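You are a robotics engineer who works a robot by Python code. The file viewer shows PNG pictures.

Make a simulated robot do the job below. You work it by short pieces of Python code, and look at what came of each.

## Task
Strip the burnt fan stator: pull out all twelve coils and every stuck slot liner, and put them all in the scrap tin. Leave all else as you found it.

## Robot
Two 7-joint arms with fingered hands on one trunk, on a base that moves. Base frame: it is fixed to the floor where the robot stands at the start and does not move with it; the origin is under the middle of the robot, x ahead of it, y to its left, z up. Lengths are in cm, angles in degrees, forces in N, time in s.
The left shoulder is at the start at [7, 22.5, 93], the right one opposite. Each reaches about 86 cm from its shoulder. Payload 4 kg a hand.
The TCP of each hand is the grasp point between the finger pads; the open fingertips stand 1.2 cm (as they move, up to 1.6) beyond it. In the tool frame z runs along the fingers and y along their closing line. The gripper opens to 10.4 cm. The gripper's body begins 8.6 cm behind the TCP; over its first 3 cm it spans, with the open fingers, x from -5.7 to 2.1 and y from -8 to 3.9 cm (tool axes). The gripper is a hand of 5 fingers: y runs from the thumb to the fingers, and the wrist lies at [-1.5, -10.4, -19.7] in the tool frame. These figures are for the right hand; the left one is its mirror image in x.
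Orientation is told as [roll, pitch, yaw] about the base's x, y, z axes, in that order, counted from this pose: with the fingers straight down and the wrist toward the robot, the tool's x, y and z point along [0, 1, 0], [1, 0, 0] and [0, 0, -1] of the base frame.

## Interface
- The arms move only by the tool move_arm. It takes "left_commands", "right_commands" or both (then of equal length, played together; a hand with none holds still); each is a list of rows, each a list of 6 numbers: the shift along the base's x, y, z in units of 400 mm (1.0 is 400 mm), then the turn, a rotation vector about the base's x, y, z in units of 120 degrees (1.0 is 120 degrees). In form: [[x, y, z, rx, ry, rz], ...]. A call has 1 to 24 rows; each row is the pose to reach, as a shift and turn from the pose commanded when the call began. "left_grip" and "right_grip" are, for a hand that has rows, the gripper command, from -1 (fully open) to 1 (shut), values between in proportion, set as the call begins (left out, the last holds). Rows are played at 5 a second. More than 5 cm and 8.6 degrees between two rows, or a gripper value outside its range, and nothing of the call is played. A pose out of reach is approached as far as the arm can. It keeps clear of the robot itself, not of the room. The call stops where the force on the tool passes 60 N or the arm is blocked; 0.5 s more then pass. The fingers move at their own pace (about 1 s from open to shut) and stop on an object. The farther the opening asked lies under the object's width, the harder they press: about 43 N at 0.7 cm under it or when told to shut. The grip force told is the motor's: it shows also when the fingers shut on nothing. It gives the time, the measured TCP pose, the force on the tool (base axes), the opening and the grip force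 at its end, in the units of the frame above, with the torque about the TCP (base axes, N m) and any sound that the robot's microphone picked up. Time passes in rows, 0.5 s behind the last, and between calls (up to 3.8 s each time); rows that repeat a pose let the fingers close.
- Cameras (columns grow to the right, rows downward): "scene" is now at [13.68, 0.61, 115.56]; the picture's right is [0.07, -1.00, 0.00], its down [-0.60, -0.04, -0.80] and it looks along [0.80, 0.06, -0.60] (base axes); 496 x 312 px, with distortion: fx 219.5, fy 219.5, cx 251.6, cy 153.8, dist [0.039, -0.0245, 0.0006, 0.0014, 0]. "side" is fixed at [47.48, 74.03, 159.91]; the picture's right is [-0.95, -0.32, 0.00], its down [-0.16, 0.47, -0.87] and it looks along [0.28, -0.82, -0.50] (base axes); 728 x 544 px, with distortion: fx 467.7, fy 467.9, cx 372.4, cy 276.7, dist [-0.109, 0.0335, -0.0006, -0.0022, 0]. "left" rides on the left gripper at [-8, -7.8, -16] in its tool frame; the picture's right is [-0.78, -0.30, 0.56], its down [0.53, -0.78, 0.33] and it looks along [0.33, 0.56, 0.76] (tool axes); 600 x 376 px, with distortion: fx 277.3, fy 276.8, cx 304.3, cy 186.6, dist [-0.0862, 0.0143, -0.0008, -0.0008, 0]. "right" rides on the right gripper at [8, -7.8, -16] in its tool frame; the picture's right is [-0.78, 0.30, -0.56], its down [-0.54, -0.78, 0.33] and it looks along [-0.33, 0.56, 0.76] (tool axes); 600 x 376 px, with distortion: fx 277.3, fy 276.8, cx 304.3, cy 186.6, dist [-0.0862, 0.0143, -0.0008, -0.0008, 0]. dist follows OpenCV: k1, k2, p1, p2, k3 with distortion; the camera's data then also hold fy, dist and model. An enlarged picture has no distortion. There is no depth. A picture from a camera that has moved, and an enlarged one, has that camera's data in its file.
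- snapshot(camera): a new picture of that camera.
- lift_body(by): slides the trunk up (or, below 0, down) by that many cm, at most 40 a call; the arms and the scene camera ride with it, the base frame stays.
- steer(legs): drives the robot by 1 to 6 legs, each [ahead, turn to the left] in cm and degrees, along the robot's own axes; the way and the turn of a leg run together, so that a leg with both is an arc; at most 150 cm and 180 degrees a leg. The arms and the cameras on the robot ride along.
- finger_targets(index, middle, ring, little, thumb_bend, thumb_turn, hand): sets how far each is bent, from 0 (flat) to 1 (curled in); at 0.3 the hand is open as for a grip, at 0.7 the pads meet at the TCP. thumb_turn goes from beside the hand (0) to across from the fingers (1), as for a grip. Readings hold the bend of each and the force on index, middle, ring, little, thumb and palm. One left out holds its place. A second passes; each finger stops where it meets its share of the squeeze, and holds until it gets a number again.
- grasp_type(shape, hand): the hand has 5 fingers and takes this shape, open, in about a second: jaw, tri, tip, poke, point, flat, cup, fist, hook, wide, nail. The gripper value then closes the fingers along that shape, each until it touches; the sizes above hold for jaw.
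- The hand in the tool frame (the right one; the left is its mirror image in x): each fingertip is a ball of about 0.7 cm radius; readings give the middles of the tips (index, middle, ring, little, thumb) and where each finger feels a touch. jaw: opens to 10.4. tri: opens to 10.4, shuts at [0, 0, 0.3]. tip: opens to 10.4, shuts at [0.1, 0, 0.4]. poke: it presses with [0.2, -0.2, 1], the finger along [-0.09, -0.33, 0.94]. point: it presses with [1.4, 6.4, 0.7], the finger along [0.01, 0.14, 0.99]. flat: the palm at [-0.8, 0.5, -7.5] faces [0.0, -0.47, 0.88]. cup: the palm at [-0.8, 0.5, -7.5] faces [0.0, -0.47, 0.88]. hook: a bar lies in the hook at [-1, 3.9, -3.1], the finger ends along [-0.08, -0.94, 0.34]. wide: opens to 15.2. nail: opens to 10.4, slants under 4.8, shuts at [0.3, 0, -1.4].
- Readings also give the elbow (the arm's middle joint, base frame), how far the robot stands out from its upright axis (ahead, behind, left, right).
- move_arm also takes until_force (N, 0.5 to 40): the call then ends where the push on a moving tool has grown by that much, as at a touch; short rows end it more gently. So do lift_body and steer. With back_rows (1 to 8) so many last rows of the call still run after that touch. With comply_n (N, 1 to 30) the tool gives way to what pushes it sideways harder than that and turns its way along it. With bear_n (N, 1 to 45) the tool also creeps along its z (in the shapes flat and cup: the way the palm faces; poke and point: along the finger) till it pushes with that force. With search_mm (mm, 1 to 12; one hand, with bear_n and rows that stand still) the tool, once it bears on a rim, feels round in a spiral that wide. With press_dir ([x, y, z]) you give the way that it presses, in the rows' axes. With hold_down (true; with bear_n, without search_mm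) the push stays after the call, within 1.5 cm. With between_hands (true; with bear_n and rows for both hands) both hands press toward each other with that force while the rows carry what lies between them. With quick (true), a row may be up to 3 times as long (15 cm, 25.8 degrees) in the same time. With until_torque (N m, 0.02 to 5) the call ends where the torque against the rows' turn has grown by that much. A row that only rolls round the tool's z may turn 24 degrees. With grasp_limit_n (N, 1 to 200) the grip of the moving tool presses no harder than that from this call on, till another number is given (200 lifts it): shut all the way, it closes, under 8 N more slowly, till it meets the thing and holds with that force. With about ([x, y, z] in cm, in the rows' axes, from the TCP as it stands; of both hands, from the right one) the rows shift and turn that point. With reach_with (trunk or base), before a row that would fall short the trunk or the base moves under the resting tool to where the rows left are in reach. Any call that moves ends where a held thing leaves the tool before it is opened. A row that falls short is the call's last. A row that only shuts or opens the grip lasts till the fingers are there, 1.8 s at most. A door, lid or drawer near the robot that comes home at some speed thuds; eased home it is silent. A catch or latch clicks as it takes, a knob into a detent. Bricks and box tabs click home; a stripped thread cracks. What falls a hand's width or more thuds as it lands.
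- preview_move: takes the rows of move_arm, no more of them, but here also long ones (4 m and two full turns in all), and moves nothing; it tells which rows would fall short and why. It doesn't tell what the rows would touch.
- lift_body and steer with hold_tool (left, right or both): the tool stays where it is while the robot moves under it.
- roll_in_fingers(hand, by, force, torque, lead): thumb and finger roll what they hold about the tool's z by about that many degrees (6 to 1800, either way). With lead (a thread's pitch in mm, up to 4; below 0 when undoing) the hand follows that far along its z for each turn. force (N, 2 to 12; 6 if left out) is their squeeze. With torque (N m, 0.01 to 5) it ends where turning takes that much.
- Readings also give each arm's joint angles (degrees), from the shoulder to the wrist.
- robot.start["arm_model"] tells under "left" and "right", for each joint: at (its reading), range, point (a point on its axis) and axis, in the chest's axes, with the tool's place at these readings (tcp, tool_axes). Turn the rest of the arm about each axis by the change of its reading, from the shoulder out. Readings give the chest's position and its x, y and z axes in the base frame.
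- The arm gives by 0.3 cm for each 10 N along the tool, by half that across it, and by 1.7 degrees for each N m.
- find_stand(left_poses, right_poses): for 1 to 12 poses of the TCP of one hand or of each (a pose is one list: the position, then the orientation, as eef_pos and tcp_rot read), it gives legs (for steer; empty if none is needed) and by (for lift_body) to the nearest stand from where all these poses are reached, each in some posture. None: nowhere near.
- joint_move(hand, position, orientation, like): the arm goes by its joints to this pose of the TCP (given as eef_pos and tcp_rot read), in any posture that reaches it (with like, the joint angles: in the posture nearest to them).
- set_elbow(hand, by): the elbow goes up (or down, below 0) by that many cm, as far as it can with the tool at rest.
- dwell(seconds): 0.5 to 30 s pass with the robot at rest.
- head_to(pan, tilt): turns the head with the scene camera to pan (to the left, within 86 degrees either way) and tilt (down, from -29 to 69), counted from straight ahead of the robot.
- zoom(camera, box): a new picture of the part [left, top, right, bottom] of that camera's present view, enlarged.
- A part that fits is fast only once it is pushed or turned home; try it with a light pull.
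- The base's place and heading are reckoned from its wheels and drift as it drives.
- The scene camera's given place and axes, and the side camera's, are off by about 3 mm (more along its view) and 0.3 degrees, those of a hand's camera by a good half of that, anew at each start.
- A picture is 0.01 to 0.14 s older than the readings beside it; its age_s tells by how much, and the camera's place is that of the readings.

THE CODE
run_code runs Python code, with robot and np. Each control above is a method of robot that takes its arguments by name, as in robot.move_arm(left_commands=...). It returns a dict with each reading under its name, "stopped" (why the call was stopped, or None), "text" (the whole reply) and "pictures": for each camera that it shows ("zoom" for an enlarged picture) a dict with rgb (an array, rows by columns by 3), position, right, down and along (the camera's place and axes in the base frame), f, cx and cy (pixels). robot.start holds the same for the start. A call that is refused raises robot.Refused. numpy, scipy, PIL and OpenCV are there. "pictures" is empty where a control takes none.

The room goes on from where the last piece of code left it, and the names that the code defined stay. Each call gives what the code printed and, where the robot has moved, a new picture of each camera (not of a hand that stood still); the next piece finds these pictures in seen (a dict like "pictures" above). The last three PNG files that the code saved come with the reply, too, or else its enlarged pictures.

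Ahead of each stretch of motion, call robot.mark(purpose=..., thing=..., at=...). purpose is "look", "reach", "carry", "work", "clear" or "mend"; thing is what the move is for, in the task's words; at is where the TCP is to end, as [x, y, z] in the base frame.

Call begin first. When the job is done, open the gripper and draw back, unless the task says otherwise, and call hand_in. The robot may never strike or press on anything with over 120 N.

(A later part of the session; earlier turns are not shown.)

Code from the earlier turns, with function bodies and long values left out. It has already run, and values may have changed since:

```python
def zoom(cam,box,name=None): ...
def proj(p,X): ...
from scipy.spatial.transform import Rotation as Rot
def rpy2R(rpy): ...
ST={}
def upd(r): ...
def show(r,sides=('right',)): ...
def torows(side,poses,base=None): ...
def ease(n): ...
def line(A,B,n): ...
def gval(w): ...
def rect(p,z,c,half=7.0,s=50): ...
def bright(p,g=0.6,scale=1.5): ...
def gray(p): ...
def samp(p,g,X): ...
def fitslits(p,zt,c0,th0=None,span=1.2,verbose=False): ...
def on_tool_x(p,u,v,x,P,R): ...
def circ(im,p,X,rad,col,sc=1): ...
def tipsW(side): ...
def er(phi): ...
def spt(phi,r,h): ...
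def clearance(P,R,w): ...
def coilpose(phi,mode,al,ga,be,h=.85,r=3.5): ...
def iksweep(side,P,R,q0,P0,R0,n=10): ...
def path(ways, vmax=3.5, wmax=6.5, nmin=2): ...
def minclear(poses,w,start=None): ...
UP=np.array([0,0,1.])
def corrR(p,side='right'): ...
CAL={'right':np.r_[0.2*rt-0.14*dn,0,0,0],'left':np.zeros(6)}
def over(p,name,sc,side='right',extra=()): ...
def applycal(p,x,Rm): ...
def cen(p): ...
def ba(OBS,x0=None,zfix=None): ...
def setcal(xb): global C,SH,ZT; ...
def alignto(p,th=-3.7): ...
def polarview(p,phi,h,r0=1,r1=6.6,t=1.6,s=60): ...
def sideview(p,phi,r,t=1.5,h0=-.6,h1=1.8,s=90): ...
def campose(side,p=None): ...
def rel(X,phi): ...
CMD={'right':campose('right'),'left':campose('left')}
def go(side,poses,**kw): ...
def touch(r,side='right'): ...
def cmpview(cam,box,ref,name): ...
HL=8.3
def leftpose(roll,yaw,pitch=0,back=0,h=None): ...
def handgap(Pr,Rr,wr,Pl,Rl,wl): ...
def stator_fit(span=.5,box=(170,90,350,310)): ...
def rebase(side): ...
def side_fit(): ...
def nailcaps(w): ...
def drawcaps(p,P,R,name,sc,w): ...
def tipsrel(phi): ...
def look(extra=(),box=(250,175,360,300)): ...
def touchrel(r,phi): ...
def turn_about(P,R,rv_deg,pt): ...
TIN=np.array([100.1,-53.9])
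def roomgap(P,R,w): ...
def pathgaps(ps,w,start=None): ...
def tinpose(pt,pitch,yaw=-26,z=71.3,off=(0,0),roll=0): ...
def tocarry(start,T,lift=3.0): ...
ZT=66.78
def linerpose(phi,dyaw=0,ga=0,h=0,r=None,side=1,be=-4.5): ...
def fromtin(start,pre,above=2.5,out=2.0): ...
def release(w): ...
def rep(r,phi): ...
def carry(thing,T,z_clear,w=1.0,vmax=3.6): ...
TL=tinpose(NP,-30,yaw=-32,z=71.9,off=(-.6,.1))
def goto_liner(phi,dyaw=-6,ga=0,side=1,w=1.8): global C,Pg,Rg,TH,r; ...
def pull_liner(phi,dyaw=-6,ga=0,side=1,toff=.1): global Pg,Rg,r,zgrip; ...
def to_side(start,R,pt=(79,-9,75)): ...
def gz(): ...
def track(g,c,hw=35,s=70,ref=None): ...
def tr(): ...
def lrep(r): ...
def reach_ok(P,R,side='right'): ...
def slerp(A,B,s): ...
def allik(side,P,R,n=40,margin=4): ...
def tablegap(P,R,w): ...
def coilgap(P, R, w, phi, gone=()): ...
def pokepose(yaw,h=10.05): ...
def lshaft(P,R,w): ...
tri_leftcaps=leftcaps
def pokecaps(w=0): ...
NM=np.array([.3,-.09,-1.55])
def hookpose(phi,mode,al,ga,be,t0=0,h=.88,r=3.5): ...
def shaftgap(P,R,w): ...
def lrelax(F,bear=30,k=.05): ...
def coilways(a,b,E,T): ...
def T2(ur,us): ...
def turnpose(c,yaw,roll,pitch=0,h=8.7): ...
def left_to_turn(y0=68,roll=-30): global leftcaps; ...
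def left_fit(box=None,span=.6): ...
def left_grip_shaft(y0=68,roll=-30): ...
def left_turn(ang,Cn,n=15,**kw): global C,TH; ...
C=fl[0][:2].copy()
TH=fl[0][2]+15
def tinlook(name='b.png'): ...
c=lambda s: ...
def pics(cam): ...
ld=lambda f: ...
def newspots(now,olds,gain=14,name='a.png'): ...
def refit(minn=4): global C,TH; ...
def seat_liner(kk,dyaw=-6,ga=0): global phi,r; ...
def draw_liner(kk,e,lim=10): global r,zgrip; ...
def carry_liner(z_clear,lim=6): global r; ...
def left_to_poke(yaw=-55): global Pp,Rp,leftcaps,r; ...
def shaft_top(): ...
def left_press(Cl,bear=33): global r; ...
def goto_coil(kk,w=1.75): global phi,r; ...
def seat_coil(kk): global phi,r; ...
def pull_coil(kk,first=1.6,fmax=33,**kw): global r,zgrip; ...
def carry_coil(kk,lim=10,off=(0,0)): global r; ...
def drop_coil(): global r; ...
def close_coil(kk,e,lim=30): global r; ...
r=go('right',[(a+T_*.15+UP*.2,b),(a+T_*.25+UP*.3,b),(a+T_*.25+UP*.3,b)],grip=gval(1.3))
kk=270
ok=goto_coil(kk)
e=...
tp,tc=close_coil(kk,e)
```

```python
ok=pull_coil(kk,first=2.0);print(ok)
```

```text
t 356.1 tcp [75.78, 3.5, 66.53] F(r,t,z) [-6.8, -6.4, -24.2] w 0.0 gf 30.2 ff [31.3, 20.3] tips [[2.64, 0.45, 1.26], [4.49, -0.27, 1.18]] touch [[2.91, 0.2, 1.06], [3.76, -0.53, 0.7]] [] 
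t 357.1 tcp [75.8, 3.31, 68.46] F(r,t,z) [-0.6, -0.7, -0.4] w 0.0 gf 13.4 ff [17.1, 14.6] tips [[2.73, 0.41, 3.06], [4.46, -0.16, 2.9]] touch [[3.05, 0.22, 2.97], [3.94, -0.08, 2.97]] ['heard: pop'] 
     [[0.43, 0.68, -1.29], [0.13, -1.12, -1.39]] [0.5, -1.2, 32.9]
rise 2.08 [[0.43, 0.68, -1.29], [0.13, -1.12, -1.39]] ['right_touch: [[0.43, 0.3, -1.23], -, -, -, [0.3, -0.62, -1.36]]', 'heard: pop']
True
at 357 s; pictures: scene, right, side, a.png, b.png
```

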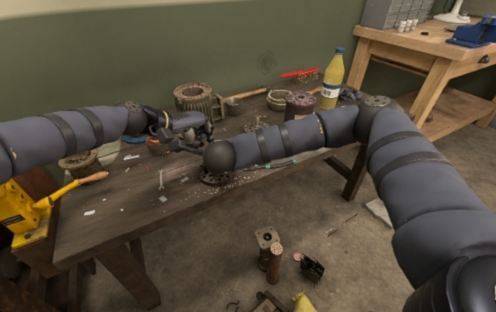

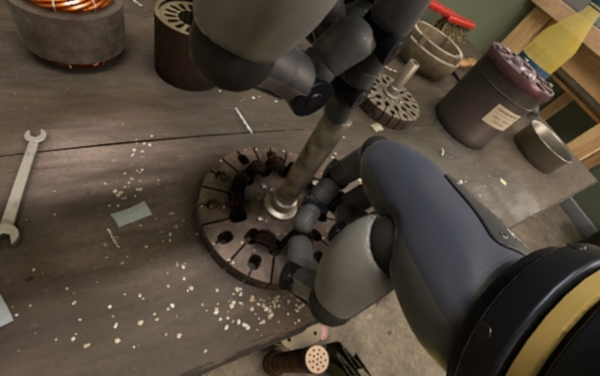

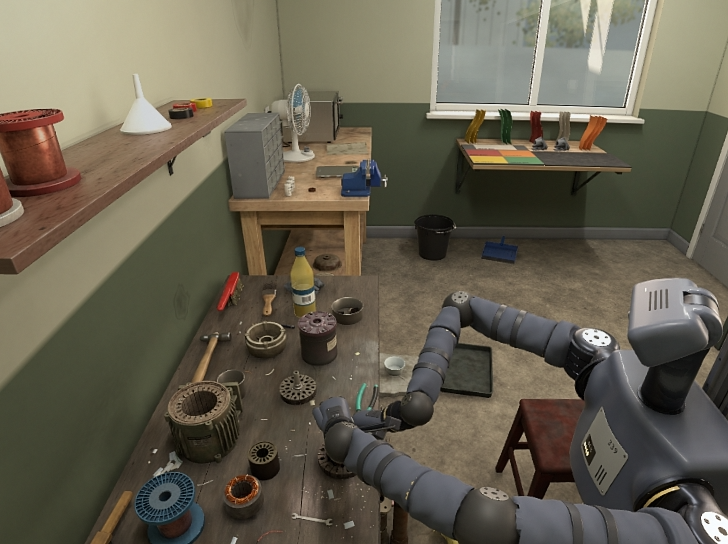

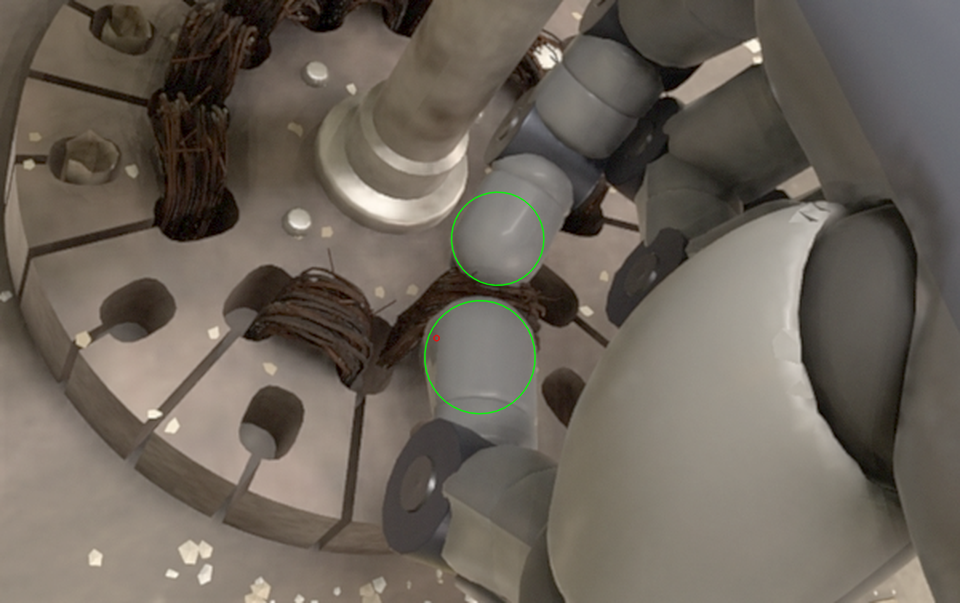

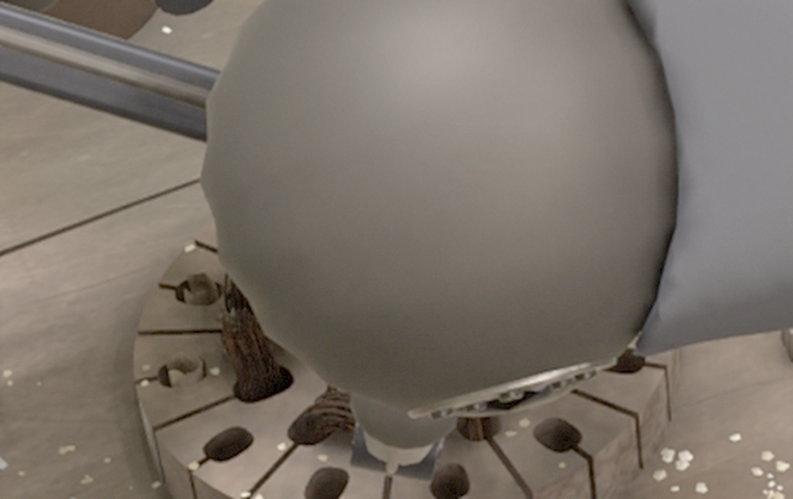

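```python
ok=carry_coil(kk,lim=10,off=(0.5,0.3));print(ok)
if ok: drop_coil()
```

```text
21 {'motor': 3.6, 'bottle': 8.4, 'st2': 11.5, 'tin': 1.4, 'table': 3.1, 'shaft': 0.2, 'left': 0.2}
t 362.4 stopped None
  right [100.1, -54.09, 71.34] [-0.1, -29.9, -31.8] F [0.5, -0.1, -0.8] w 0.13 gf 4.2 ff [7.4, 0.1, 0.0, 0.0, 7.6, 0.0]
['right_touch: [[0.4, 0.27, -1.14], -, -, -, [0.31, -0.59, -1.47]]'] [[0.43, 0.68, -1.29], [0.29, -1.07, -1.39]]
True
t 363.9 stopped None
  right [100.09, -54.13, 71.39] [-0.1, -29.9, -31.8] F [0.2, -0.1, 0.0] w 1.97 gf 0.1 ff [0.0, 0.0, 0.1, 0.0, 0.0, 0.0]
['left_mean force: [0.89, -1.56, 31.79]', 'right_mean force: [0.09, -0.12, 0.14]']
at 364 s; pictures: scene, right, side, a.png, b.png
```

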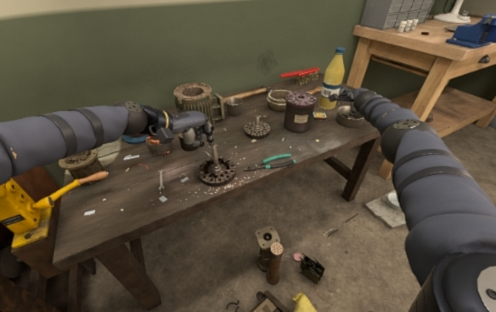

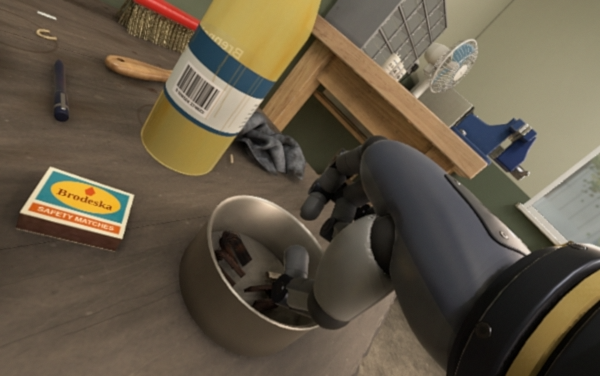

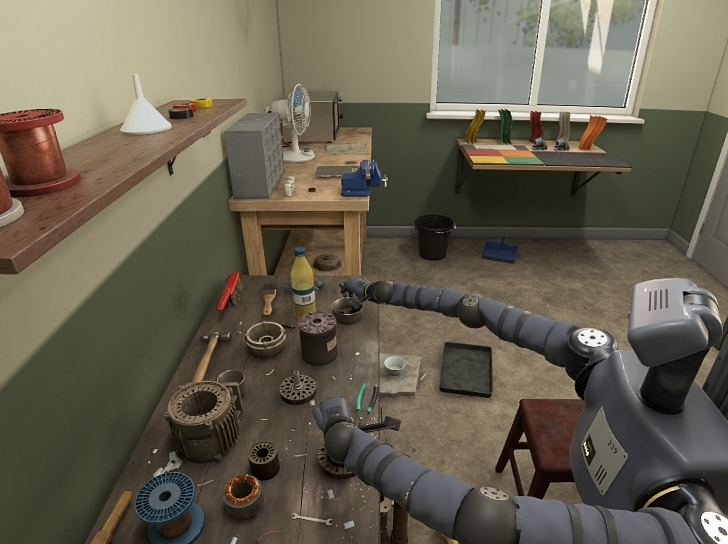

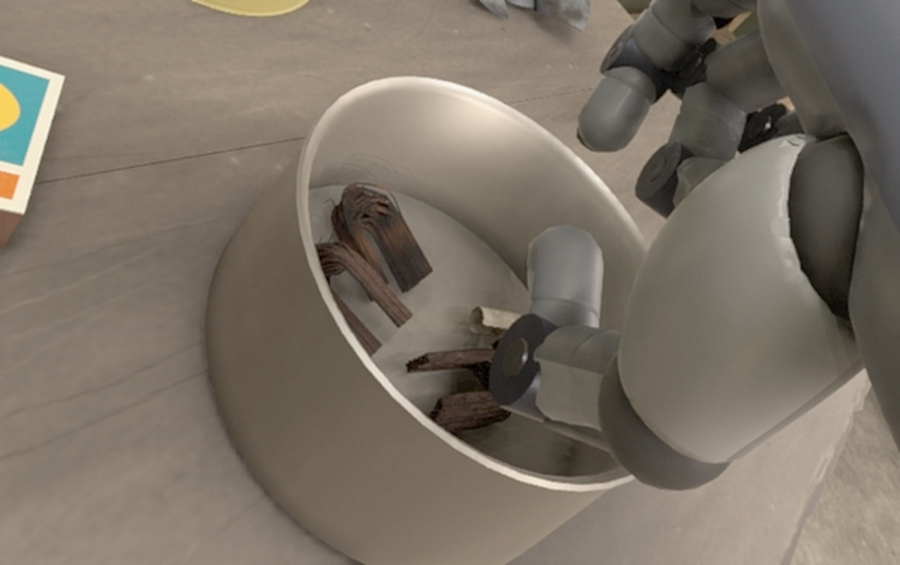

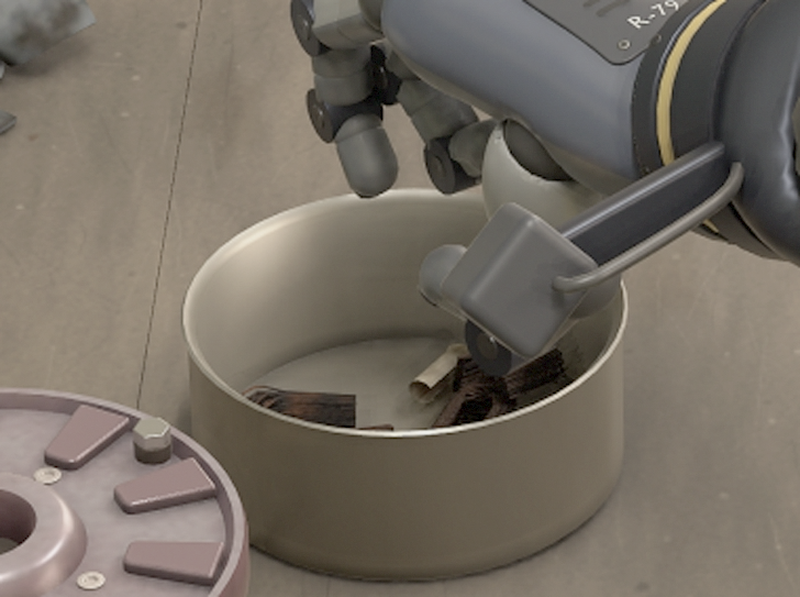

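```python
print(C,TH,campose('left')[0],ST['left_tcp_rot'] if 'left_tcp_rot' in ST else ST.keys())
```

```text
[79.141  4.154] -83.583 [78.86733202  4.67801556 77.35307193] [-5.5, -21.0, -53.4]
at 364 s; pictures: none, as the robot has not moved
```

```python
print(HL)
def plan_left_regrip(back=-.05,yaw=79,roll=-75):
    al,bl=campose('left');Pg_,Rg_=leftpose(roll,yaw,back=back);z=Rg_[:,2]
    pre=Pg_-z*4.0+UP*.3
    ways=[(al,bl),(al+UP*2.0,slerp(bl,Rg_,.03)),(np.r_[(al*.4+pre*.6)[:2],al[2]+3.2],slerp(bl,Rg_,.45)),(pre-z*.6+UP*1.2,slerp(bl,Rg_,.85)),(pre,Rg_)]
    ps=path(ways,vmax=3,wmax=7.6)
    return ps,(Pg_,Rg_)
ps,G=plan_left_regrip();leftcaps=pokecaps
print(len(ps),[lshaft(p_,t_,1) for p_,t_ in ps])
print(np.degrees(Rot.from_matrix(G[1]@campose('left')[1].T).magnitude()))
al,bl=campose('left')
pv=robot.preview_move(left_commands=torows('left',ps[:24],(al-UP*2.4,bl)))['text'];print(pv[:900])
print(ST['left_joint angles'],ST['left_elbow'])
```

```text
8.3
21 [1.21, 1.73, 1.99, 2.24, 2.47, 2.67, 2.83, 2.97, 3.1, 3.21, 3.2, 3.1, 2.98, 2.87, 2.8, 2.74, 2.66, 2.53, 2.37, 2.22, 2.08]
130.26339814209166
every row is in reach
left fingertips at the last pose, as now bent (base frame): [[75.3, 5.4, 76.7], [70.1, 5.8, 77.0], [68.9, 5.7, 75.6], [67.9, 5.7, 74.6], [71.0, 5.5, 78.3]]
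[102.7, 0.8, -120.9, 56.9, -6.4, 29.1, 119.4] [45.18, 34.1, 100.06]
at 364 s; pictures: scene, side
```

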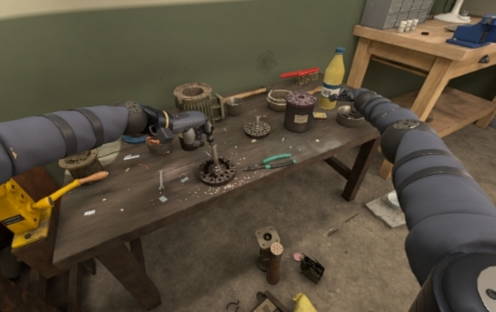

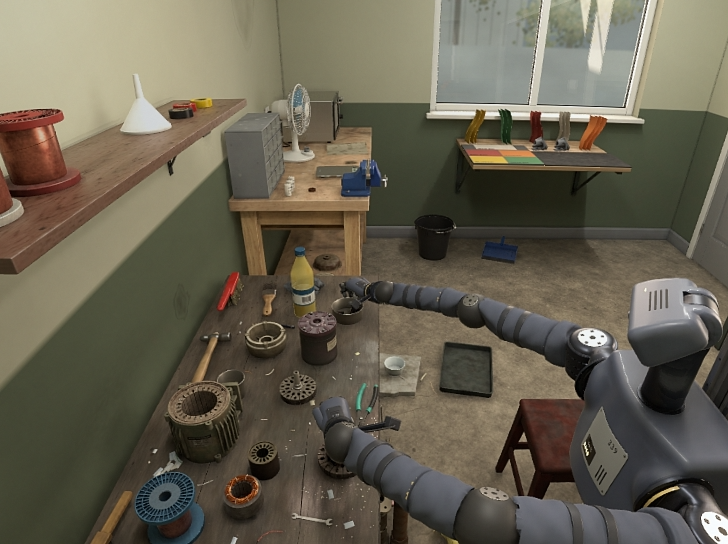

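```python
def left_regrip():
    global r,leftcaps
    ps,G=plan_left_regrip();al,bl=campose('left');CMD['left']=(al-UP*2.4,bl)
    pv=robot.preview_move(left_commands=torows('left',ps,CMD['left']))['text']
    if not pv.startswith('every'): print(pv[:300]);return False
    robot.mark(purpose='reach',thing='stator',at=list(G[0]))
    r=go('left',ps);print(r['stopped'])
    r=upd(robot.grasp_type(shape='tri',hand='left'));leftcaps=tri_leftcaps;lrep(r);print(r['left_tcp_rot'],r['left_joint angles'],ps[-1][0])
    fl,q=left_fit(span=1.);print(fl);bright(q,scale=1).save('a.png');return fl
fl=left_regrip()
```

```text
None
369.5 [74.67, 4.96, 76.57] [74.76  5.08 76.36] [-0.2, 0.1, 0.2] [0.0, 0.0, 0.0, 0.0, 0.0, 0.0] 0.1 [[-0.62, 5.62, 0.41], [0.96, 5.74, 0.47], [-0.12, -5.56, 0.32]]
[-75.2, 0.0, 77.2] [59.5, -7.2, -83.3, 86.4, -20.2, -98.8, 164.9] [75.158648    4.92809081 76.46703999]
(array([ 78.901,   3.69 , -98.441]), 7, 0.004)
at 370 s; pictures: scene, right, left, side, a.png
```

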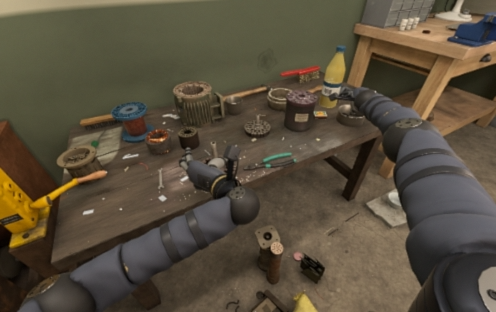

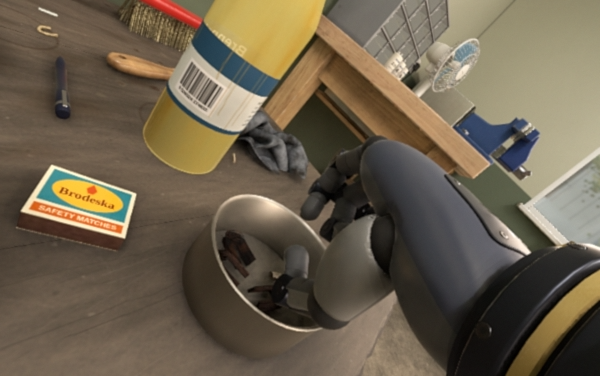

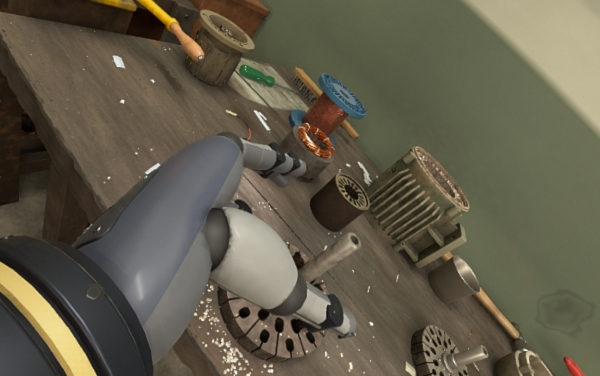

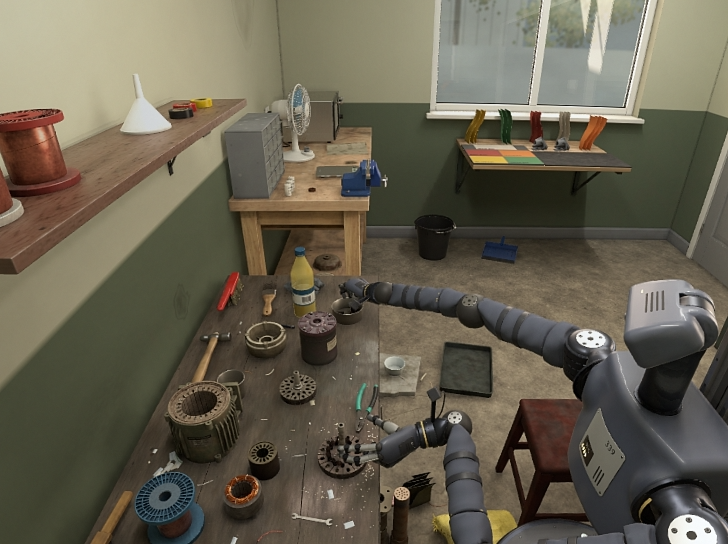

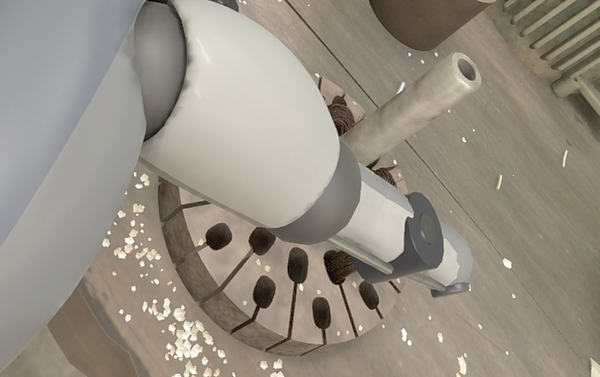

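```python
def left_grip(fl,back=-.2,yaw=77.5,roll=-75):
    global C,TH,r
    C=fl[0][:2].copy();TH=fl[0][2]+15
    al,bl=rebase('left');G=leftpose(roll,yaw,back=back)
    ps=path([(al,bl),G],vmax=1.0,nmin=5)
    pv=robot.preview_move(left_commands=torows('left',ps,CMD['left']))['text']
    if not pv.startswith('every'): print(pv[:300]);return False
    robot.mark(purpose='reach',thing='stator',at=list(G[0]))
    r=go('left',ps,grip=gval(3.2));lrep(r);print(r['left_grip_width'],r['left_joint angles'])
    r=go('left',[G],grip=1,grasp_limit_n=32);lrep(r);print(r['left_grip_width'],touch(r,'left'));return True
ok=left_grip(fl)
```

```text
373.4 [78.96, 3.75, 75.35] [78.92  3.71 75.25] [0.3, -0.1, -0.9] [0.1, 0.0, 0.0, 0.0, 0.1, 0.1] 0.2 [[-0.84, 2.07, 0.41], [0.77, 2.17, 0.4], [-0.04, -2.11, 0.17]]
3.17 [60.6, -12.7, -82.5, 72.6, -19.6, -91.3, 167.7]
374.9 [79.19, 3.69, 75.26] [79.4   3.7  75.19] ['left_mean force: [1.1, 0.66, -0.28]'] [15.9, 15.8, 0.1, 0.1, 27.8, 0.1] 31.7 [[-1.15, 0.94, 0.25], [0.74, 1.17, 0.42], [-0.12, -1.06, 0.2]]
0.77 ['left_mean force: [1.1, 0.66, -0.28]', 'left_touch: [[-1.17, 0.68, 0.0], [0.79, 0.85, 0.26], -, -, [-0.08, -0.74, 0.11]]', 'right_mean force: [-0.03, -0.07, -0.23]']
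at 375 s; pictures: scene, left, side
```

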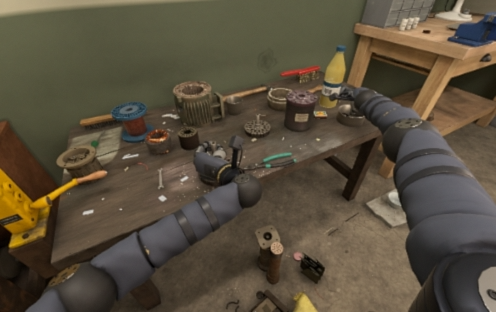

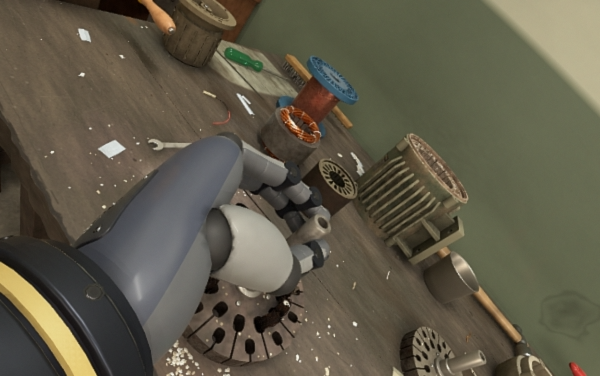

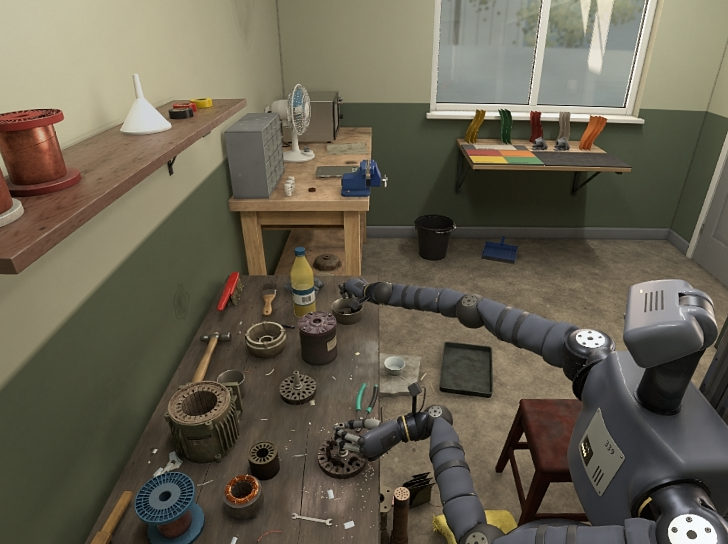

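```python
def left_unload(h=.7):
    global r
    al,bl=CMD['left']
    robot.mark(purpose='work',thing='stator',at=list(al+UP*h))
    r=go('left',[(al+UP*h*s,bl) for s in (.4,.8,1,1)]);lrep(r);print(touch(r,'left'),r['left_tcp_rot'])
    fl,q=left_fit(span=1.);print(fl);bright(q,scale=1).save('a.png');return fl
fl=left_unload()
```

```text
376.2 [79.11, 3.53, 76.18] [79.08  3.46 75.94] [3.2, -2.4, 0.3] [0.0, 1.9, 0.0, 0.1, 0.0, 0.0] 31.5 [[-0.95, 0.28, 0.21], [0.93, 0.13, -0.13], [-0.11, 0.25, -0.16]]
['left_touch: [-, [1.05, 1.33, -1.26], -, -, -]'] [-75.3, 0.6, 77.4]
(array([ 77.069,   4.349, -70.642]), 3, 0.001)
at 376 s; pictures: scene, left, side, a.png
```

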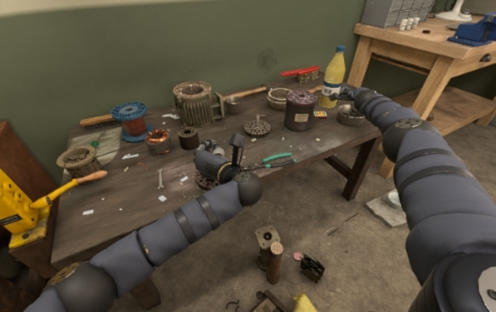

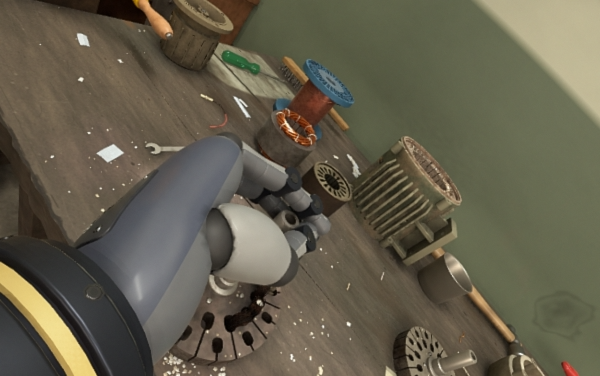

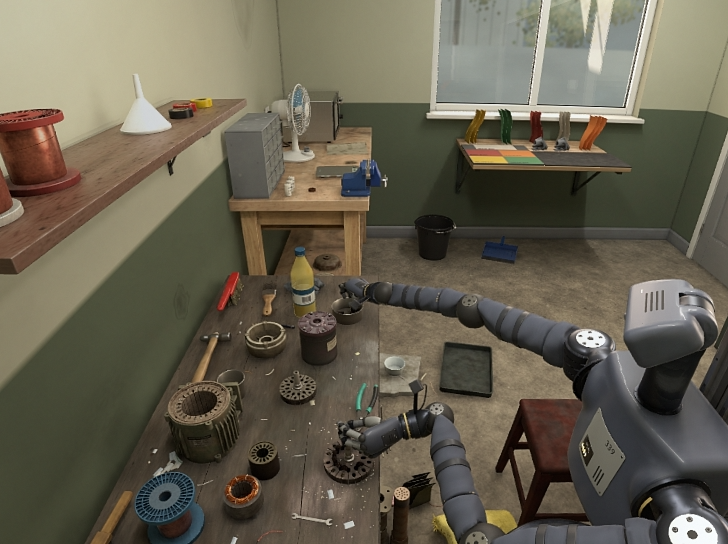

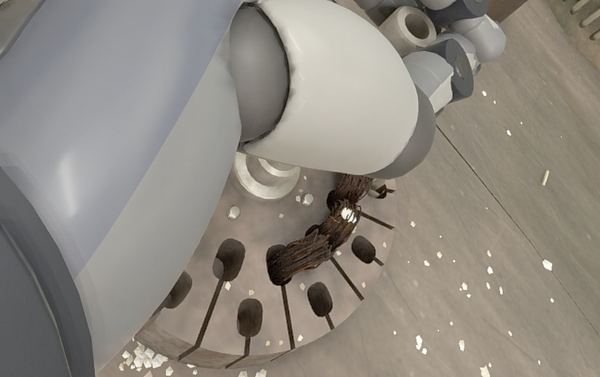

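```python
print([ (j['range']) for j in robot.start['arm_model']['left']['joints']] if 'joints' in robot.start['arm_model']['left'] else robot.start['arm_model']['left'])
p0=robot.snapshot(camera='side')['pictures']['side'];u=proj(p0,np.r_[77,4.3,ZT+3])[0]
bright(zoom('side',[int(u[0]-45),int(u[1]-45),int(u[0]+60),int(u[1]+40)]),g=.6,scale=1.4).save('b.png')
print([k for k in ST.keys()]);print(ST.get('left_finger bends'),ST.get('left_fingertips'))
```

```text
{'at': [46.57, 54.03, -24.84, 116.68, 52.92, -95.49, 35.94], 'range': [[-66.0, 170.0], [-23.0, 147.0], [-147.0, 147.0], [2.0, 144.0], [-164.0, 164.0], [-115.0, 115.0], [-172.0, 172.0]], 'point': [[6.99, 15.5, 0.01], [6.99, 22.5, 0.01], [11.21, 30.51, -3.99], [22.81, 48.71, -12.46], [30.17, 44.15, -7.23], [42.53, 31.84, 4.61], [45.84, 31.84, 0.21]], 'axis': [[0.0, -1.0, 0.0], [0.6873, 0.0, 0.7264], [-0.4266, -0.8094, 0.4036], [0.2448, -0.533, -0.8099], [-0.5864, 0.5839, -0.5615], [-0.4684, -0.8099, -0.3531], [-0.6017, -0.0002, 0.7987]], 'slides': [False, False, False, False, False, False, False], 'tcp': [52.97, 30.34, -15.12], 'tool_axes': [[-0.0005, 1.0, -0.0001], [1.0, 0.0005, -0.0001], [-0.0001, -0.0001, -1.0]]}
['stopped', 't', 'left_eef_pos', 'left_tcp_rot', 'left_wrist_force', 'left_ft_torque', 'left_grip_width', 'left_grip_force', 'left_shape', 'left_bend', 'left_finger forces', 'left_fingertips', 'left_joint angles', 'left_elbow', 'right_eef_pos', 'right_tcp_rot', 'right_wrist_force', 'right_ft_torque', 'right_grip_width', 'right_grip_force', 'right_shape', 'right_bend', 'right_finger forces', 'right_fingertips', 'right_joint angles', 'right_elbow', 'trunk travel left (down, up)', 'robot x, y, heading', 'stands out', 'chest position', 'chest axes', 'head pan, tilt', "left joints allow a turn about the tool's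 z of", "right joints allow a turn about the tool's z of", 'stops so far', 'stopped in leg 1', 'right_touch', 'stopped in row 5 (right hand)', 'left_mean force', 'right_mean force', 'left_touch', 'stopped in row 1 (right hand)', 'left_still pressing with', 'stopped in row 2 (right hand)', 'stopped in row 3 (right hand)', 'heard', 'stopped in row 4 (right hand)', 'stopped in row 3 (left hand)', 'stopped in row 4 (left hand)', 'stopped in row 17 (left hand)', 'stopped in row 17 (right hand)']
None [[-0.95, 0.28, 0.21], [0.93, 0.13, -0.13], [2.54, -0.49, -6.46], [3.69, -0.55, -7.07], [-0.11, 0.25, -0.16]]
at 376 s; pictures: b.png
```

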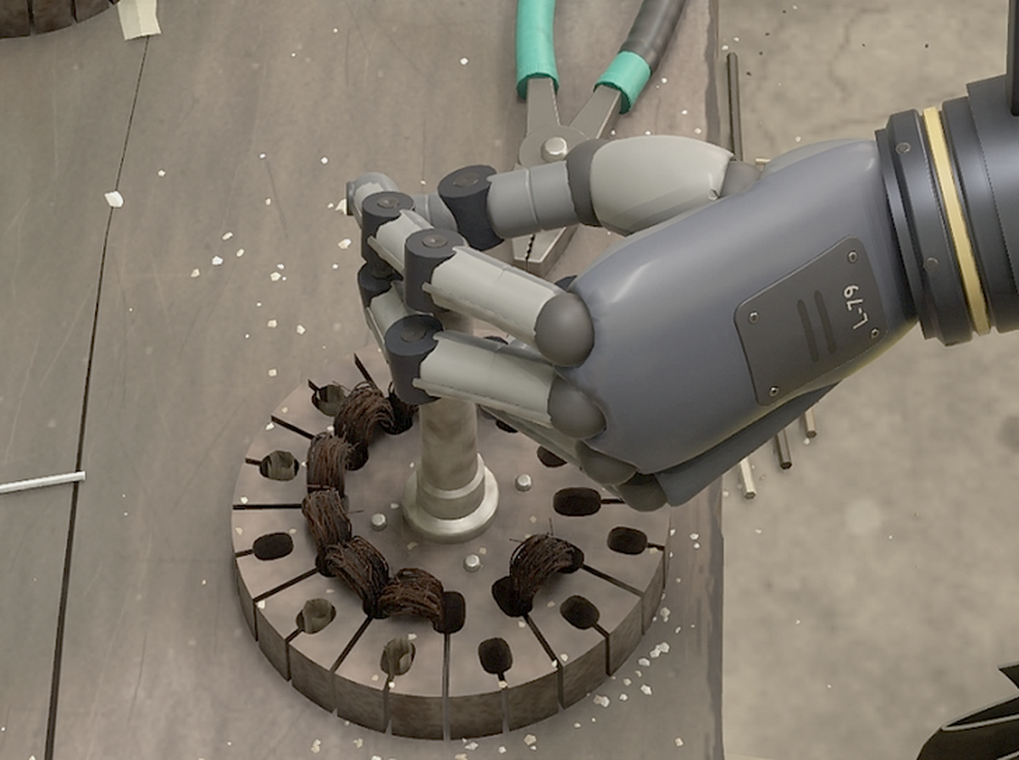

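```python
q=applycal(zoom('side',[int(u[0]-45),int(u[1]-45),int(u[0]+60),int(u[1]+40)]),CAL['side']) if False else None
print(CAL.keys())
ch=(np.array(ST['chest position']),ST['robot x, y, heading'][2]);print(ch)
SW=np.array([0,1.3,-6.0])
def wrappose(c,yaw,h=8.3,roll=-90,pitch=0,s=SW):
    R=rpy2R([roll,pitch,yaw]);return np.r_[c,ZT+h]-R@s,R
q0=np.array(ST['left_joint angles']);a0,b0=campose('left')
for yaws,c in (([85,80,75,70,60,40,20,0,-10,-20,-30,-40,-50],(78.0,4.3)),):
    qq=q0;pp=(a0,b0)
    for y in yaws:
        P_,R_=wrappose(c,y);qq,e_,pts=iksweep('left',P_,R_,qq,*pp);pp=(P_,R_)
        print(y,round(e_,2),qq.round(0),'elbow',pts[3].round(0),'wrist',pts[5].round(1))
```

```text
dict_keys(['right', 'left', 'scene'])
(array([13.91,  2.  , 93.33]), 17.2)
85 2.98 [ 48. -21. -65.  57. -50. -76. 170.] elbow [40. 19. 74.] wrist [61.4 -3.  75.3]
80 2.08 [ 46. -21. -63.  57. -53. -71. 170.] elbow [39. 19. 73.] wrist [61.2 -2.7 75. ]
75 1.21 [ 44. -21. -61.  58. -56. -66. 170.] elbow [39. 19. 72.] wrist [61.1 -2.3 74.5]
70 0.39 [ 42. -21. -58.  59. -60. -60. 170.] elbow [38. 19. 71.] wrist [60.9 -1.7 73.9]
60 0.0 [ 39. -17. -57.  65. -57. -50. 167.] elbow [37. 21. 70.] wrist [60.2  1.  73.6]
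40 0.01 [ 42.  -6. -60.  74. -40. -31. 160.] elbow [37. 27. 70.] wrist [60.2  7.3 73.6]
20 0.01 [ 50.   4. -68.  74. -23. -11. 160.] elbow [39. 33. 73.] wrist [62.3 13.2 73.6]
0 0.01 [ 59.   6. -75.  64. -17.  16. 165.] elbow [41. 36. 77.] wrist [66.2 18.  73.6]
-10 0.01 [ 62.   4. -77.  55. -17.  31. 166.] elbow [42. 35. 78.] wrist [68.8 19.9 73.6]
-20 0.01 [ 65.  -0. -78.  42. -16.  49. 166.] elbow [43. 32. 80.] wrist [71.6 21.2 73.6]
-30 0.02 [ 69. -12. -78.  15. -16.  73. 164.] elbow [45. 26. 82.] wrist [74.7 22.1 73.6]
-40 2.6 [ 73. -21. -80.   4. -15.  96. 161.] elbow [45. 27. 83.] wrist [74.9 22.8 74.4]
-50 8.23 [ 72. -21. -93.   4.  -6. 112. 162.] elbow [45. 30. 84.] wrist [74.3 22.5 75.6]
at 376 s; pictures: none, as the robot has not moved
```

```python
al,bl=rebase('left')
for y0,y1 in ((66,-28),(70,-24),(62,-32)):
    A=wrappose((77.1,4.3),y0);ps=line((al,bl),A,4)
    ps+= [wrappose(np.array([77.1,4.3])+np.array([1.6,0])*s,y0+(y1-y0)*s) for s in np.linspace(0,1,15)[1:]]
    print(y0,y1,robot.preview_move(left_commands=torows('left',ps,CMD['left']))['text'].split('\n')[0][:400])
ps_=zoom('side',[int(u[0]-45),int(u[1]-45),int(u[0]+60),int(u[1]+40)])
print(fitslits(ps_,ZT,(77,4.3),-99,1.5))
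p0=robot.snapshot(camera='left')['pictures']['left'];C=np.array([77.1,4.3]);TH=-85;print(left_fit(span=1.)[0])
```

```text
66 -28 every row is in reach
70 -24 left hand would fall short: row 4 (row 4: the arm would meet the robot's body; short by 0.9 cm and 4.0 degrees; another posture of the arm reaches the last pose; with reach_with the robot looks for a place from which the rows are in reach)
62 -32 left hand would fall short: row 18 (row 18: the arm is stretched; short by 0.4 cm and 3.0 degrees; the last pose is in reach with the trunk moved by -5.0 cm; with reach_with the robot looks for a place from which the rows are in reach)
(array([  76.821,    5.149, -100.273]), 10, 0.003)
(array([  77.063,    4.353, -100.547]), 4, 0.001)
at 376 s; pictures: scene, side, 1399_zoom.png, 1403_zoom.png
```

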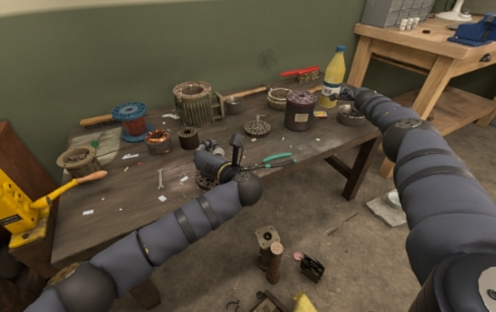

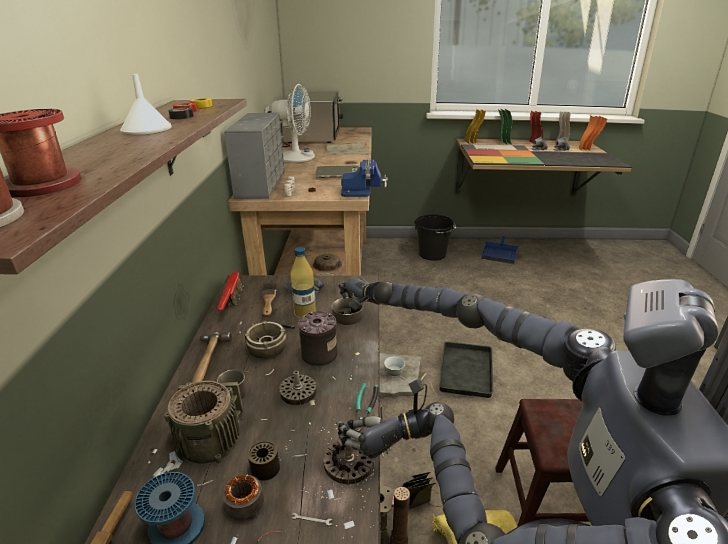

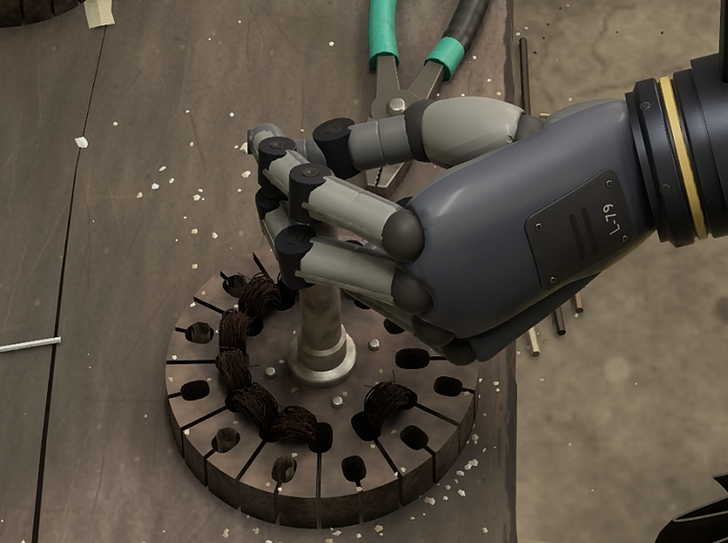

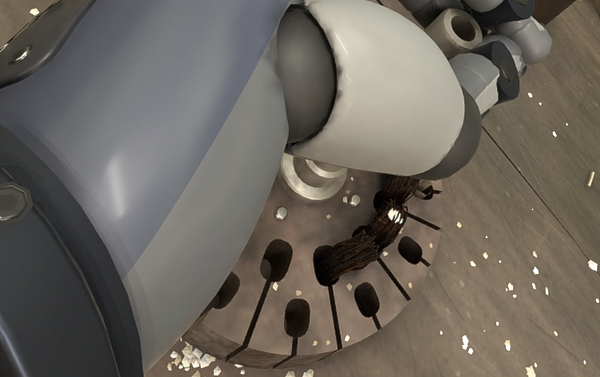

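```python
C=np.array([77.06,4.35]);TH=-85.5
al,bl=rebase('left');Y0=66
pre=wrappose(C,Y0,s=np.array([0,-1.5,2.4]));mid=wrappose(C,75,roll=-78,s=np.array([0,-.4,-1.0]))
ps=path([(al,bl),mid,pre],vmax=1.0,wmax=3.0)
ps=[(al,bl)]+ps
leftcaps=tri_leftcaps;print(len(ps),[lshaft(p_,t_,min(7,1+2*i)) for i,(p_,t_) in enumerate(ps)])
print([ (t_.T@(spt(0,0,8.3)-p_)).round(1).tolist() for p_,t_ in ps])
pv=robot.preview_move(left_commands=torows('left',ps,CMD['left']))['text'];print(pv[:200])
if pv.startswith('every'):
    robot.mark(purpose='mend',thing='stator',at=list(pre[0]))
    r=go('left',ps,grip=gval(7));lrep(r)
    r=upd(robot.grasp_type(shape='hook',hand='left'));lrep(r);print(r['left_fingertips'],r['left_tcp_rot'],r['left_joint angles'],r['left_grip_width'])
    fl,q=left_fit(span=1.);print(fl)
    bright(zoom('side',[int(u[0]-45),int(u[1]-45),int(u[0]+60),int(u[1]+40)]),g=.6,scale=1.4).save('b.png')
```

```text
8 [-0.68, 0.37, 1.19, 1.95, 2.09, 2.43, 2.86, 3.21]
[[1.4, 0.4, -1.9], [0.7, 0.1, -1.6], [0.0, -0.3, -1.1], [-0.2, -0.8, -0.3], [-0.3, -1.1, 0.5], [-0.2, -1.4, 1.3], [-0.1, -1.5, 2.0], [0.0, -1.5, 2.4]]
every row is in reach
left fingertips at the last pose, as now bent (base frame): [[75.6, 7.1, 76.1], [75.3, 7.1, 74.2], [69.2, 9.1, 72.7], [68.7, 9.2, 71.5], [75.2, 7.2, 75.3]]
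379.4 [75.2, 6.85, 75.28] [75.27  6.85 74.9 ] [-0.3, 0.4, -0.9] [0.1, 0.0, 0.1, 0.1, 0.0, 0.0] 0.0 [[-0.94, 4.21, 0.46], [0.86, 4.18, 0.35], [-0.02, -4.33, 0.3]]
381.0 [75.21, 6.82, 75.28] [75.28  6.81 74.9 ] [-0.1, 0.9, -0.7] [0.0, 0.0, 0.0, 0.0, 0.1, 0.0] 0.1 [[-0.85, 3.34, -1.59], [0.99, 3.95, -0.8], [-4.85, 4.93, -4.13]]
[[-0.85, 3.34, -1.59], [0.99, 3.95, -0.8], [2.78, 3.21, -1.6], [4.66, 2.36, -2.95], [-4.85, 4.93, -4.13]] [-90.0, 0.0, 66.1] [46.9, 1.8, -77.6, 89.5, -41.8, -75.7, 172.4] 4.03
(array([  76.772,    4.528, -100.657]), 11, 0.003)
at 381 s; pictures: scene, left, side, b.png
```

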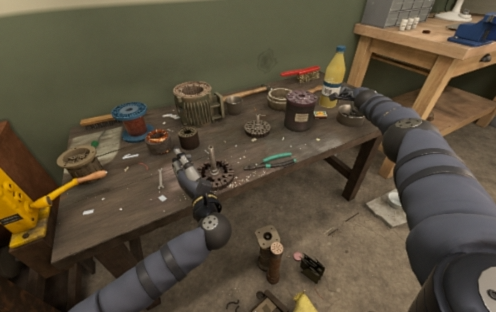

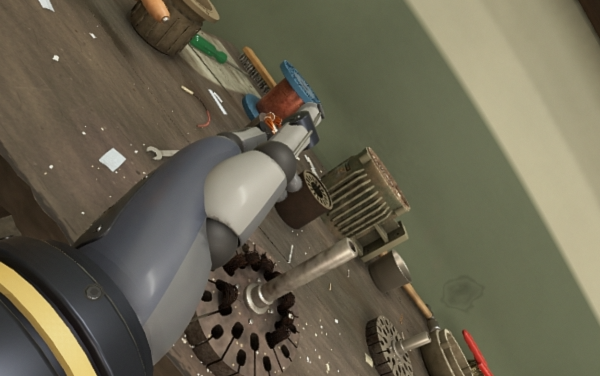

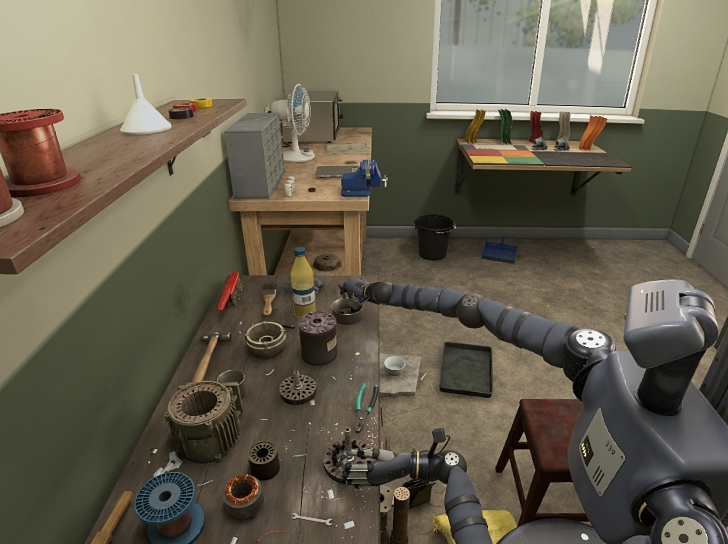

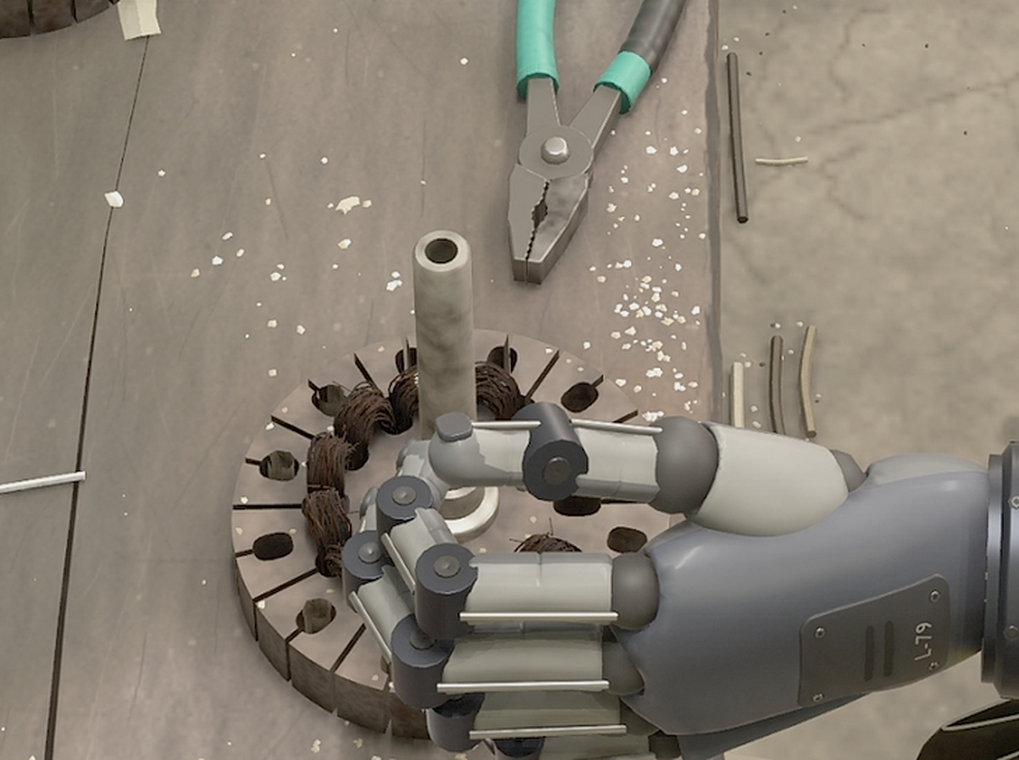

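```python
C=fl[0][:2].copy();TH=fl[0][2]+15
al,bl=rebase('left');Y0=65
ways=[(al,bl)]+[wrappose(C,Y0,s=np.array([0,y_,z_])) for y_,z_ in ((-.9,-1.5),(-.1,-4.2),(1.1,-5.8))]
ps=path(ways,vmax=1.3)
pv=robot.preview_move(left_commands=torows('left',ps,CMD['left']))['text'];print(len(ps),pv[:200])
if pv.startswith('every'):
    robot.mark(purpose='reach',thing='stator',at=list(ps[-1][0]))
    r=go('left',ps);lrep(r);print(touch(r,'left'),r['left_tcp_rot'],r['left_joint angles'])
    bright(zoom('side',[int(u[0]-45),int(u[1]-45),int(u[0]+60),int(u[1]+40)]),g=.6,scale=1.4).save('b.png')
    bright(zoom('left',[150,130,400,376]),scale=1.4).save('a.png')
```

```text
7 every row is in reach
left fingertips at the last pose, as now bent (base frame): [[81.6, 5.0, 76.2], [82.5, 5.1, 74.4], [81.6, 4.7, 72.6], [80.0, 4.6, 70.7], [79.9, 7.4, 80.3]]
383.0 [81.62, 1.05, 75.47] [81.7   1.18 75.37] [-0.3, 0.2, 0.3] [0.1, 0.1, 0.1, 0.1, 0.0, 0.0] 0.1 [[-0.81, 3.28, -1.76], [0.95, 3.7, -0.95], [-5.01, 4.96, -4.07]]
[] [-90.2, 0.3, 65.2] [45.9, -13.9, -68.3, 66.5, -49.0, -63.4, 172.6]
at 383 s; pictures: scene, left, side, b.png, a.png
```

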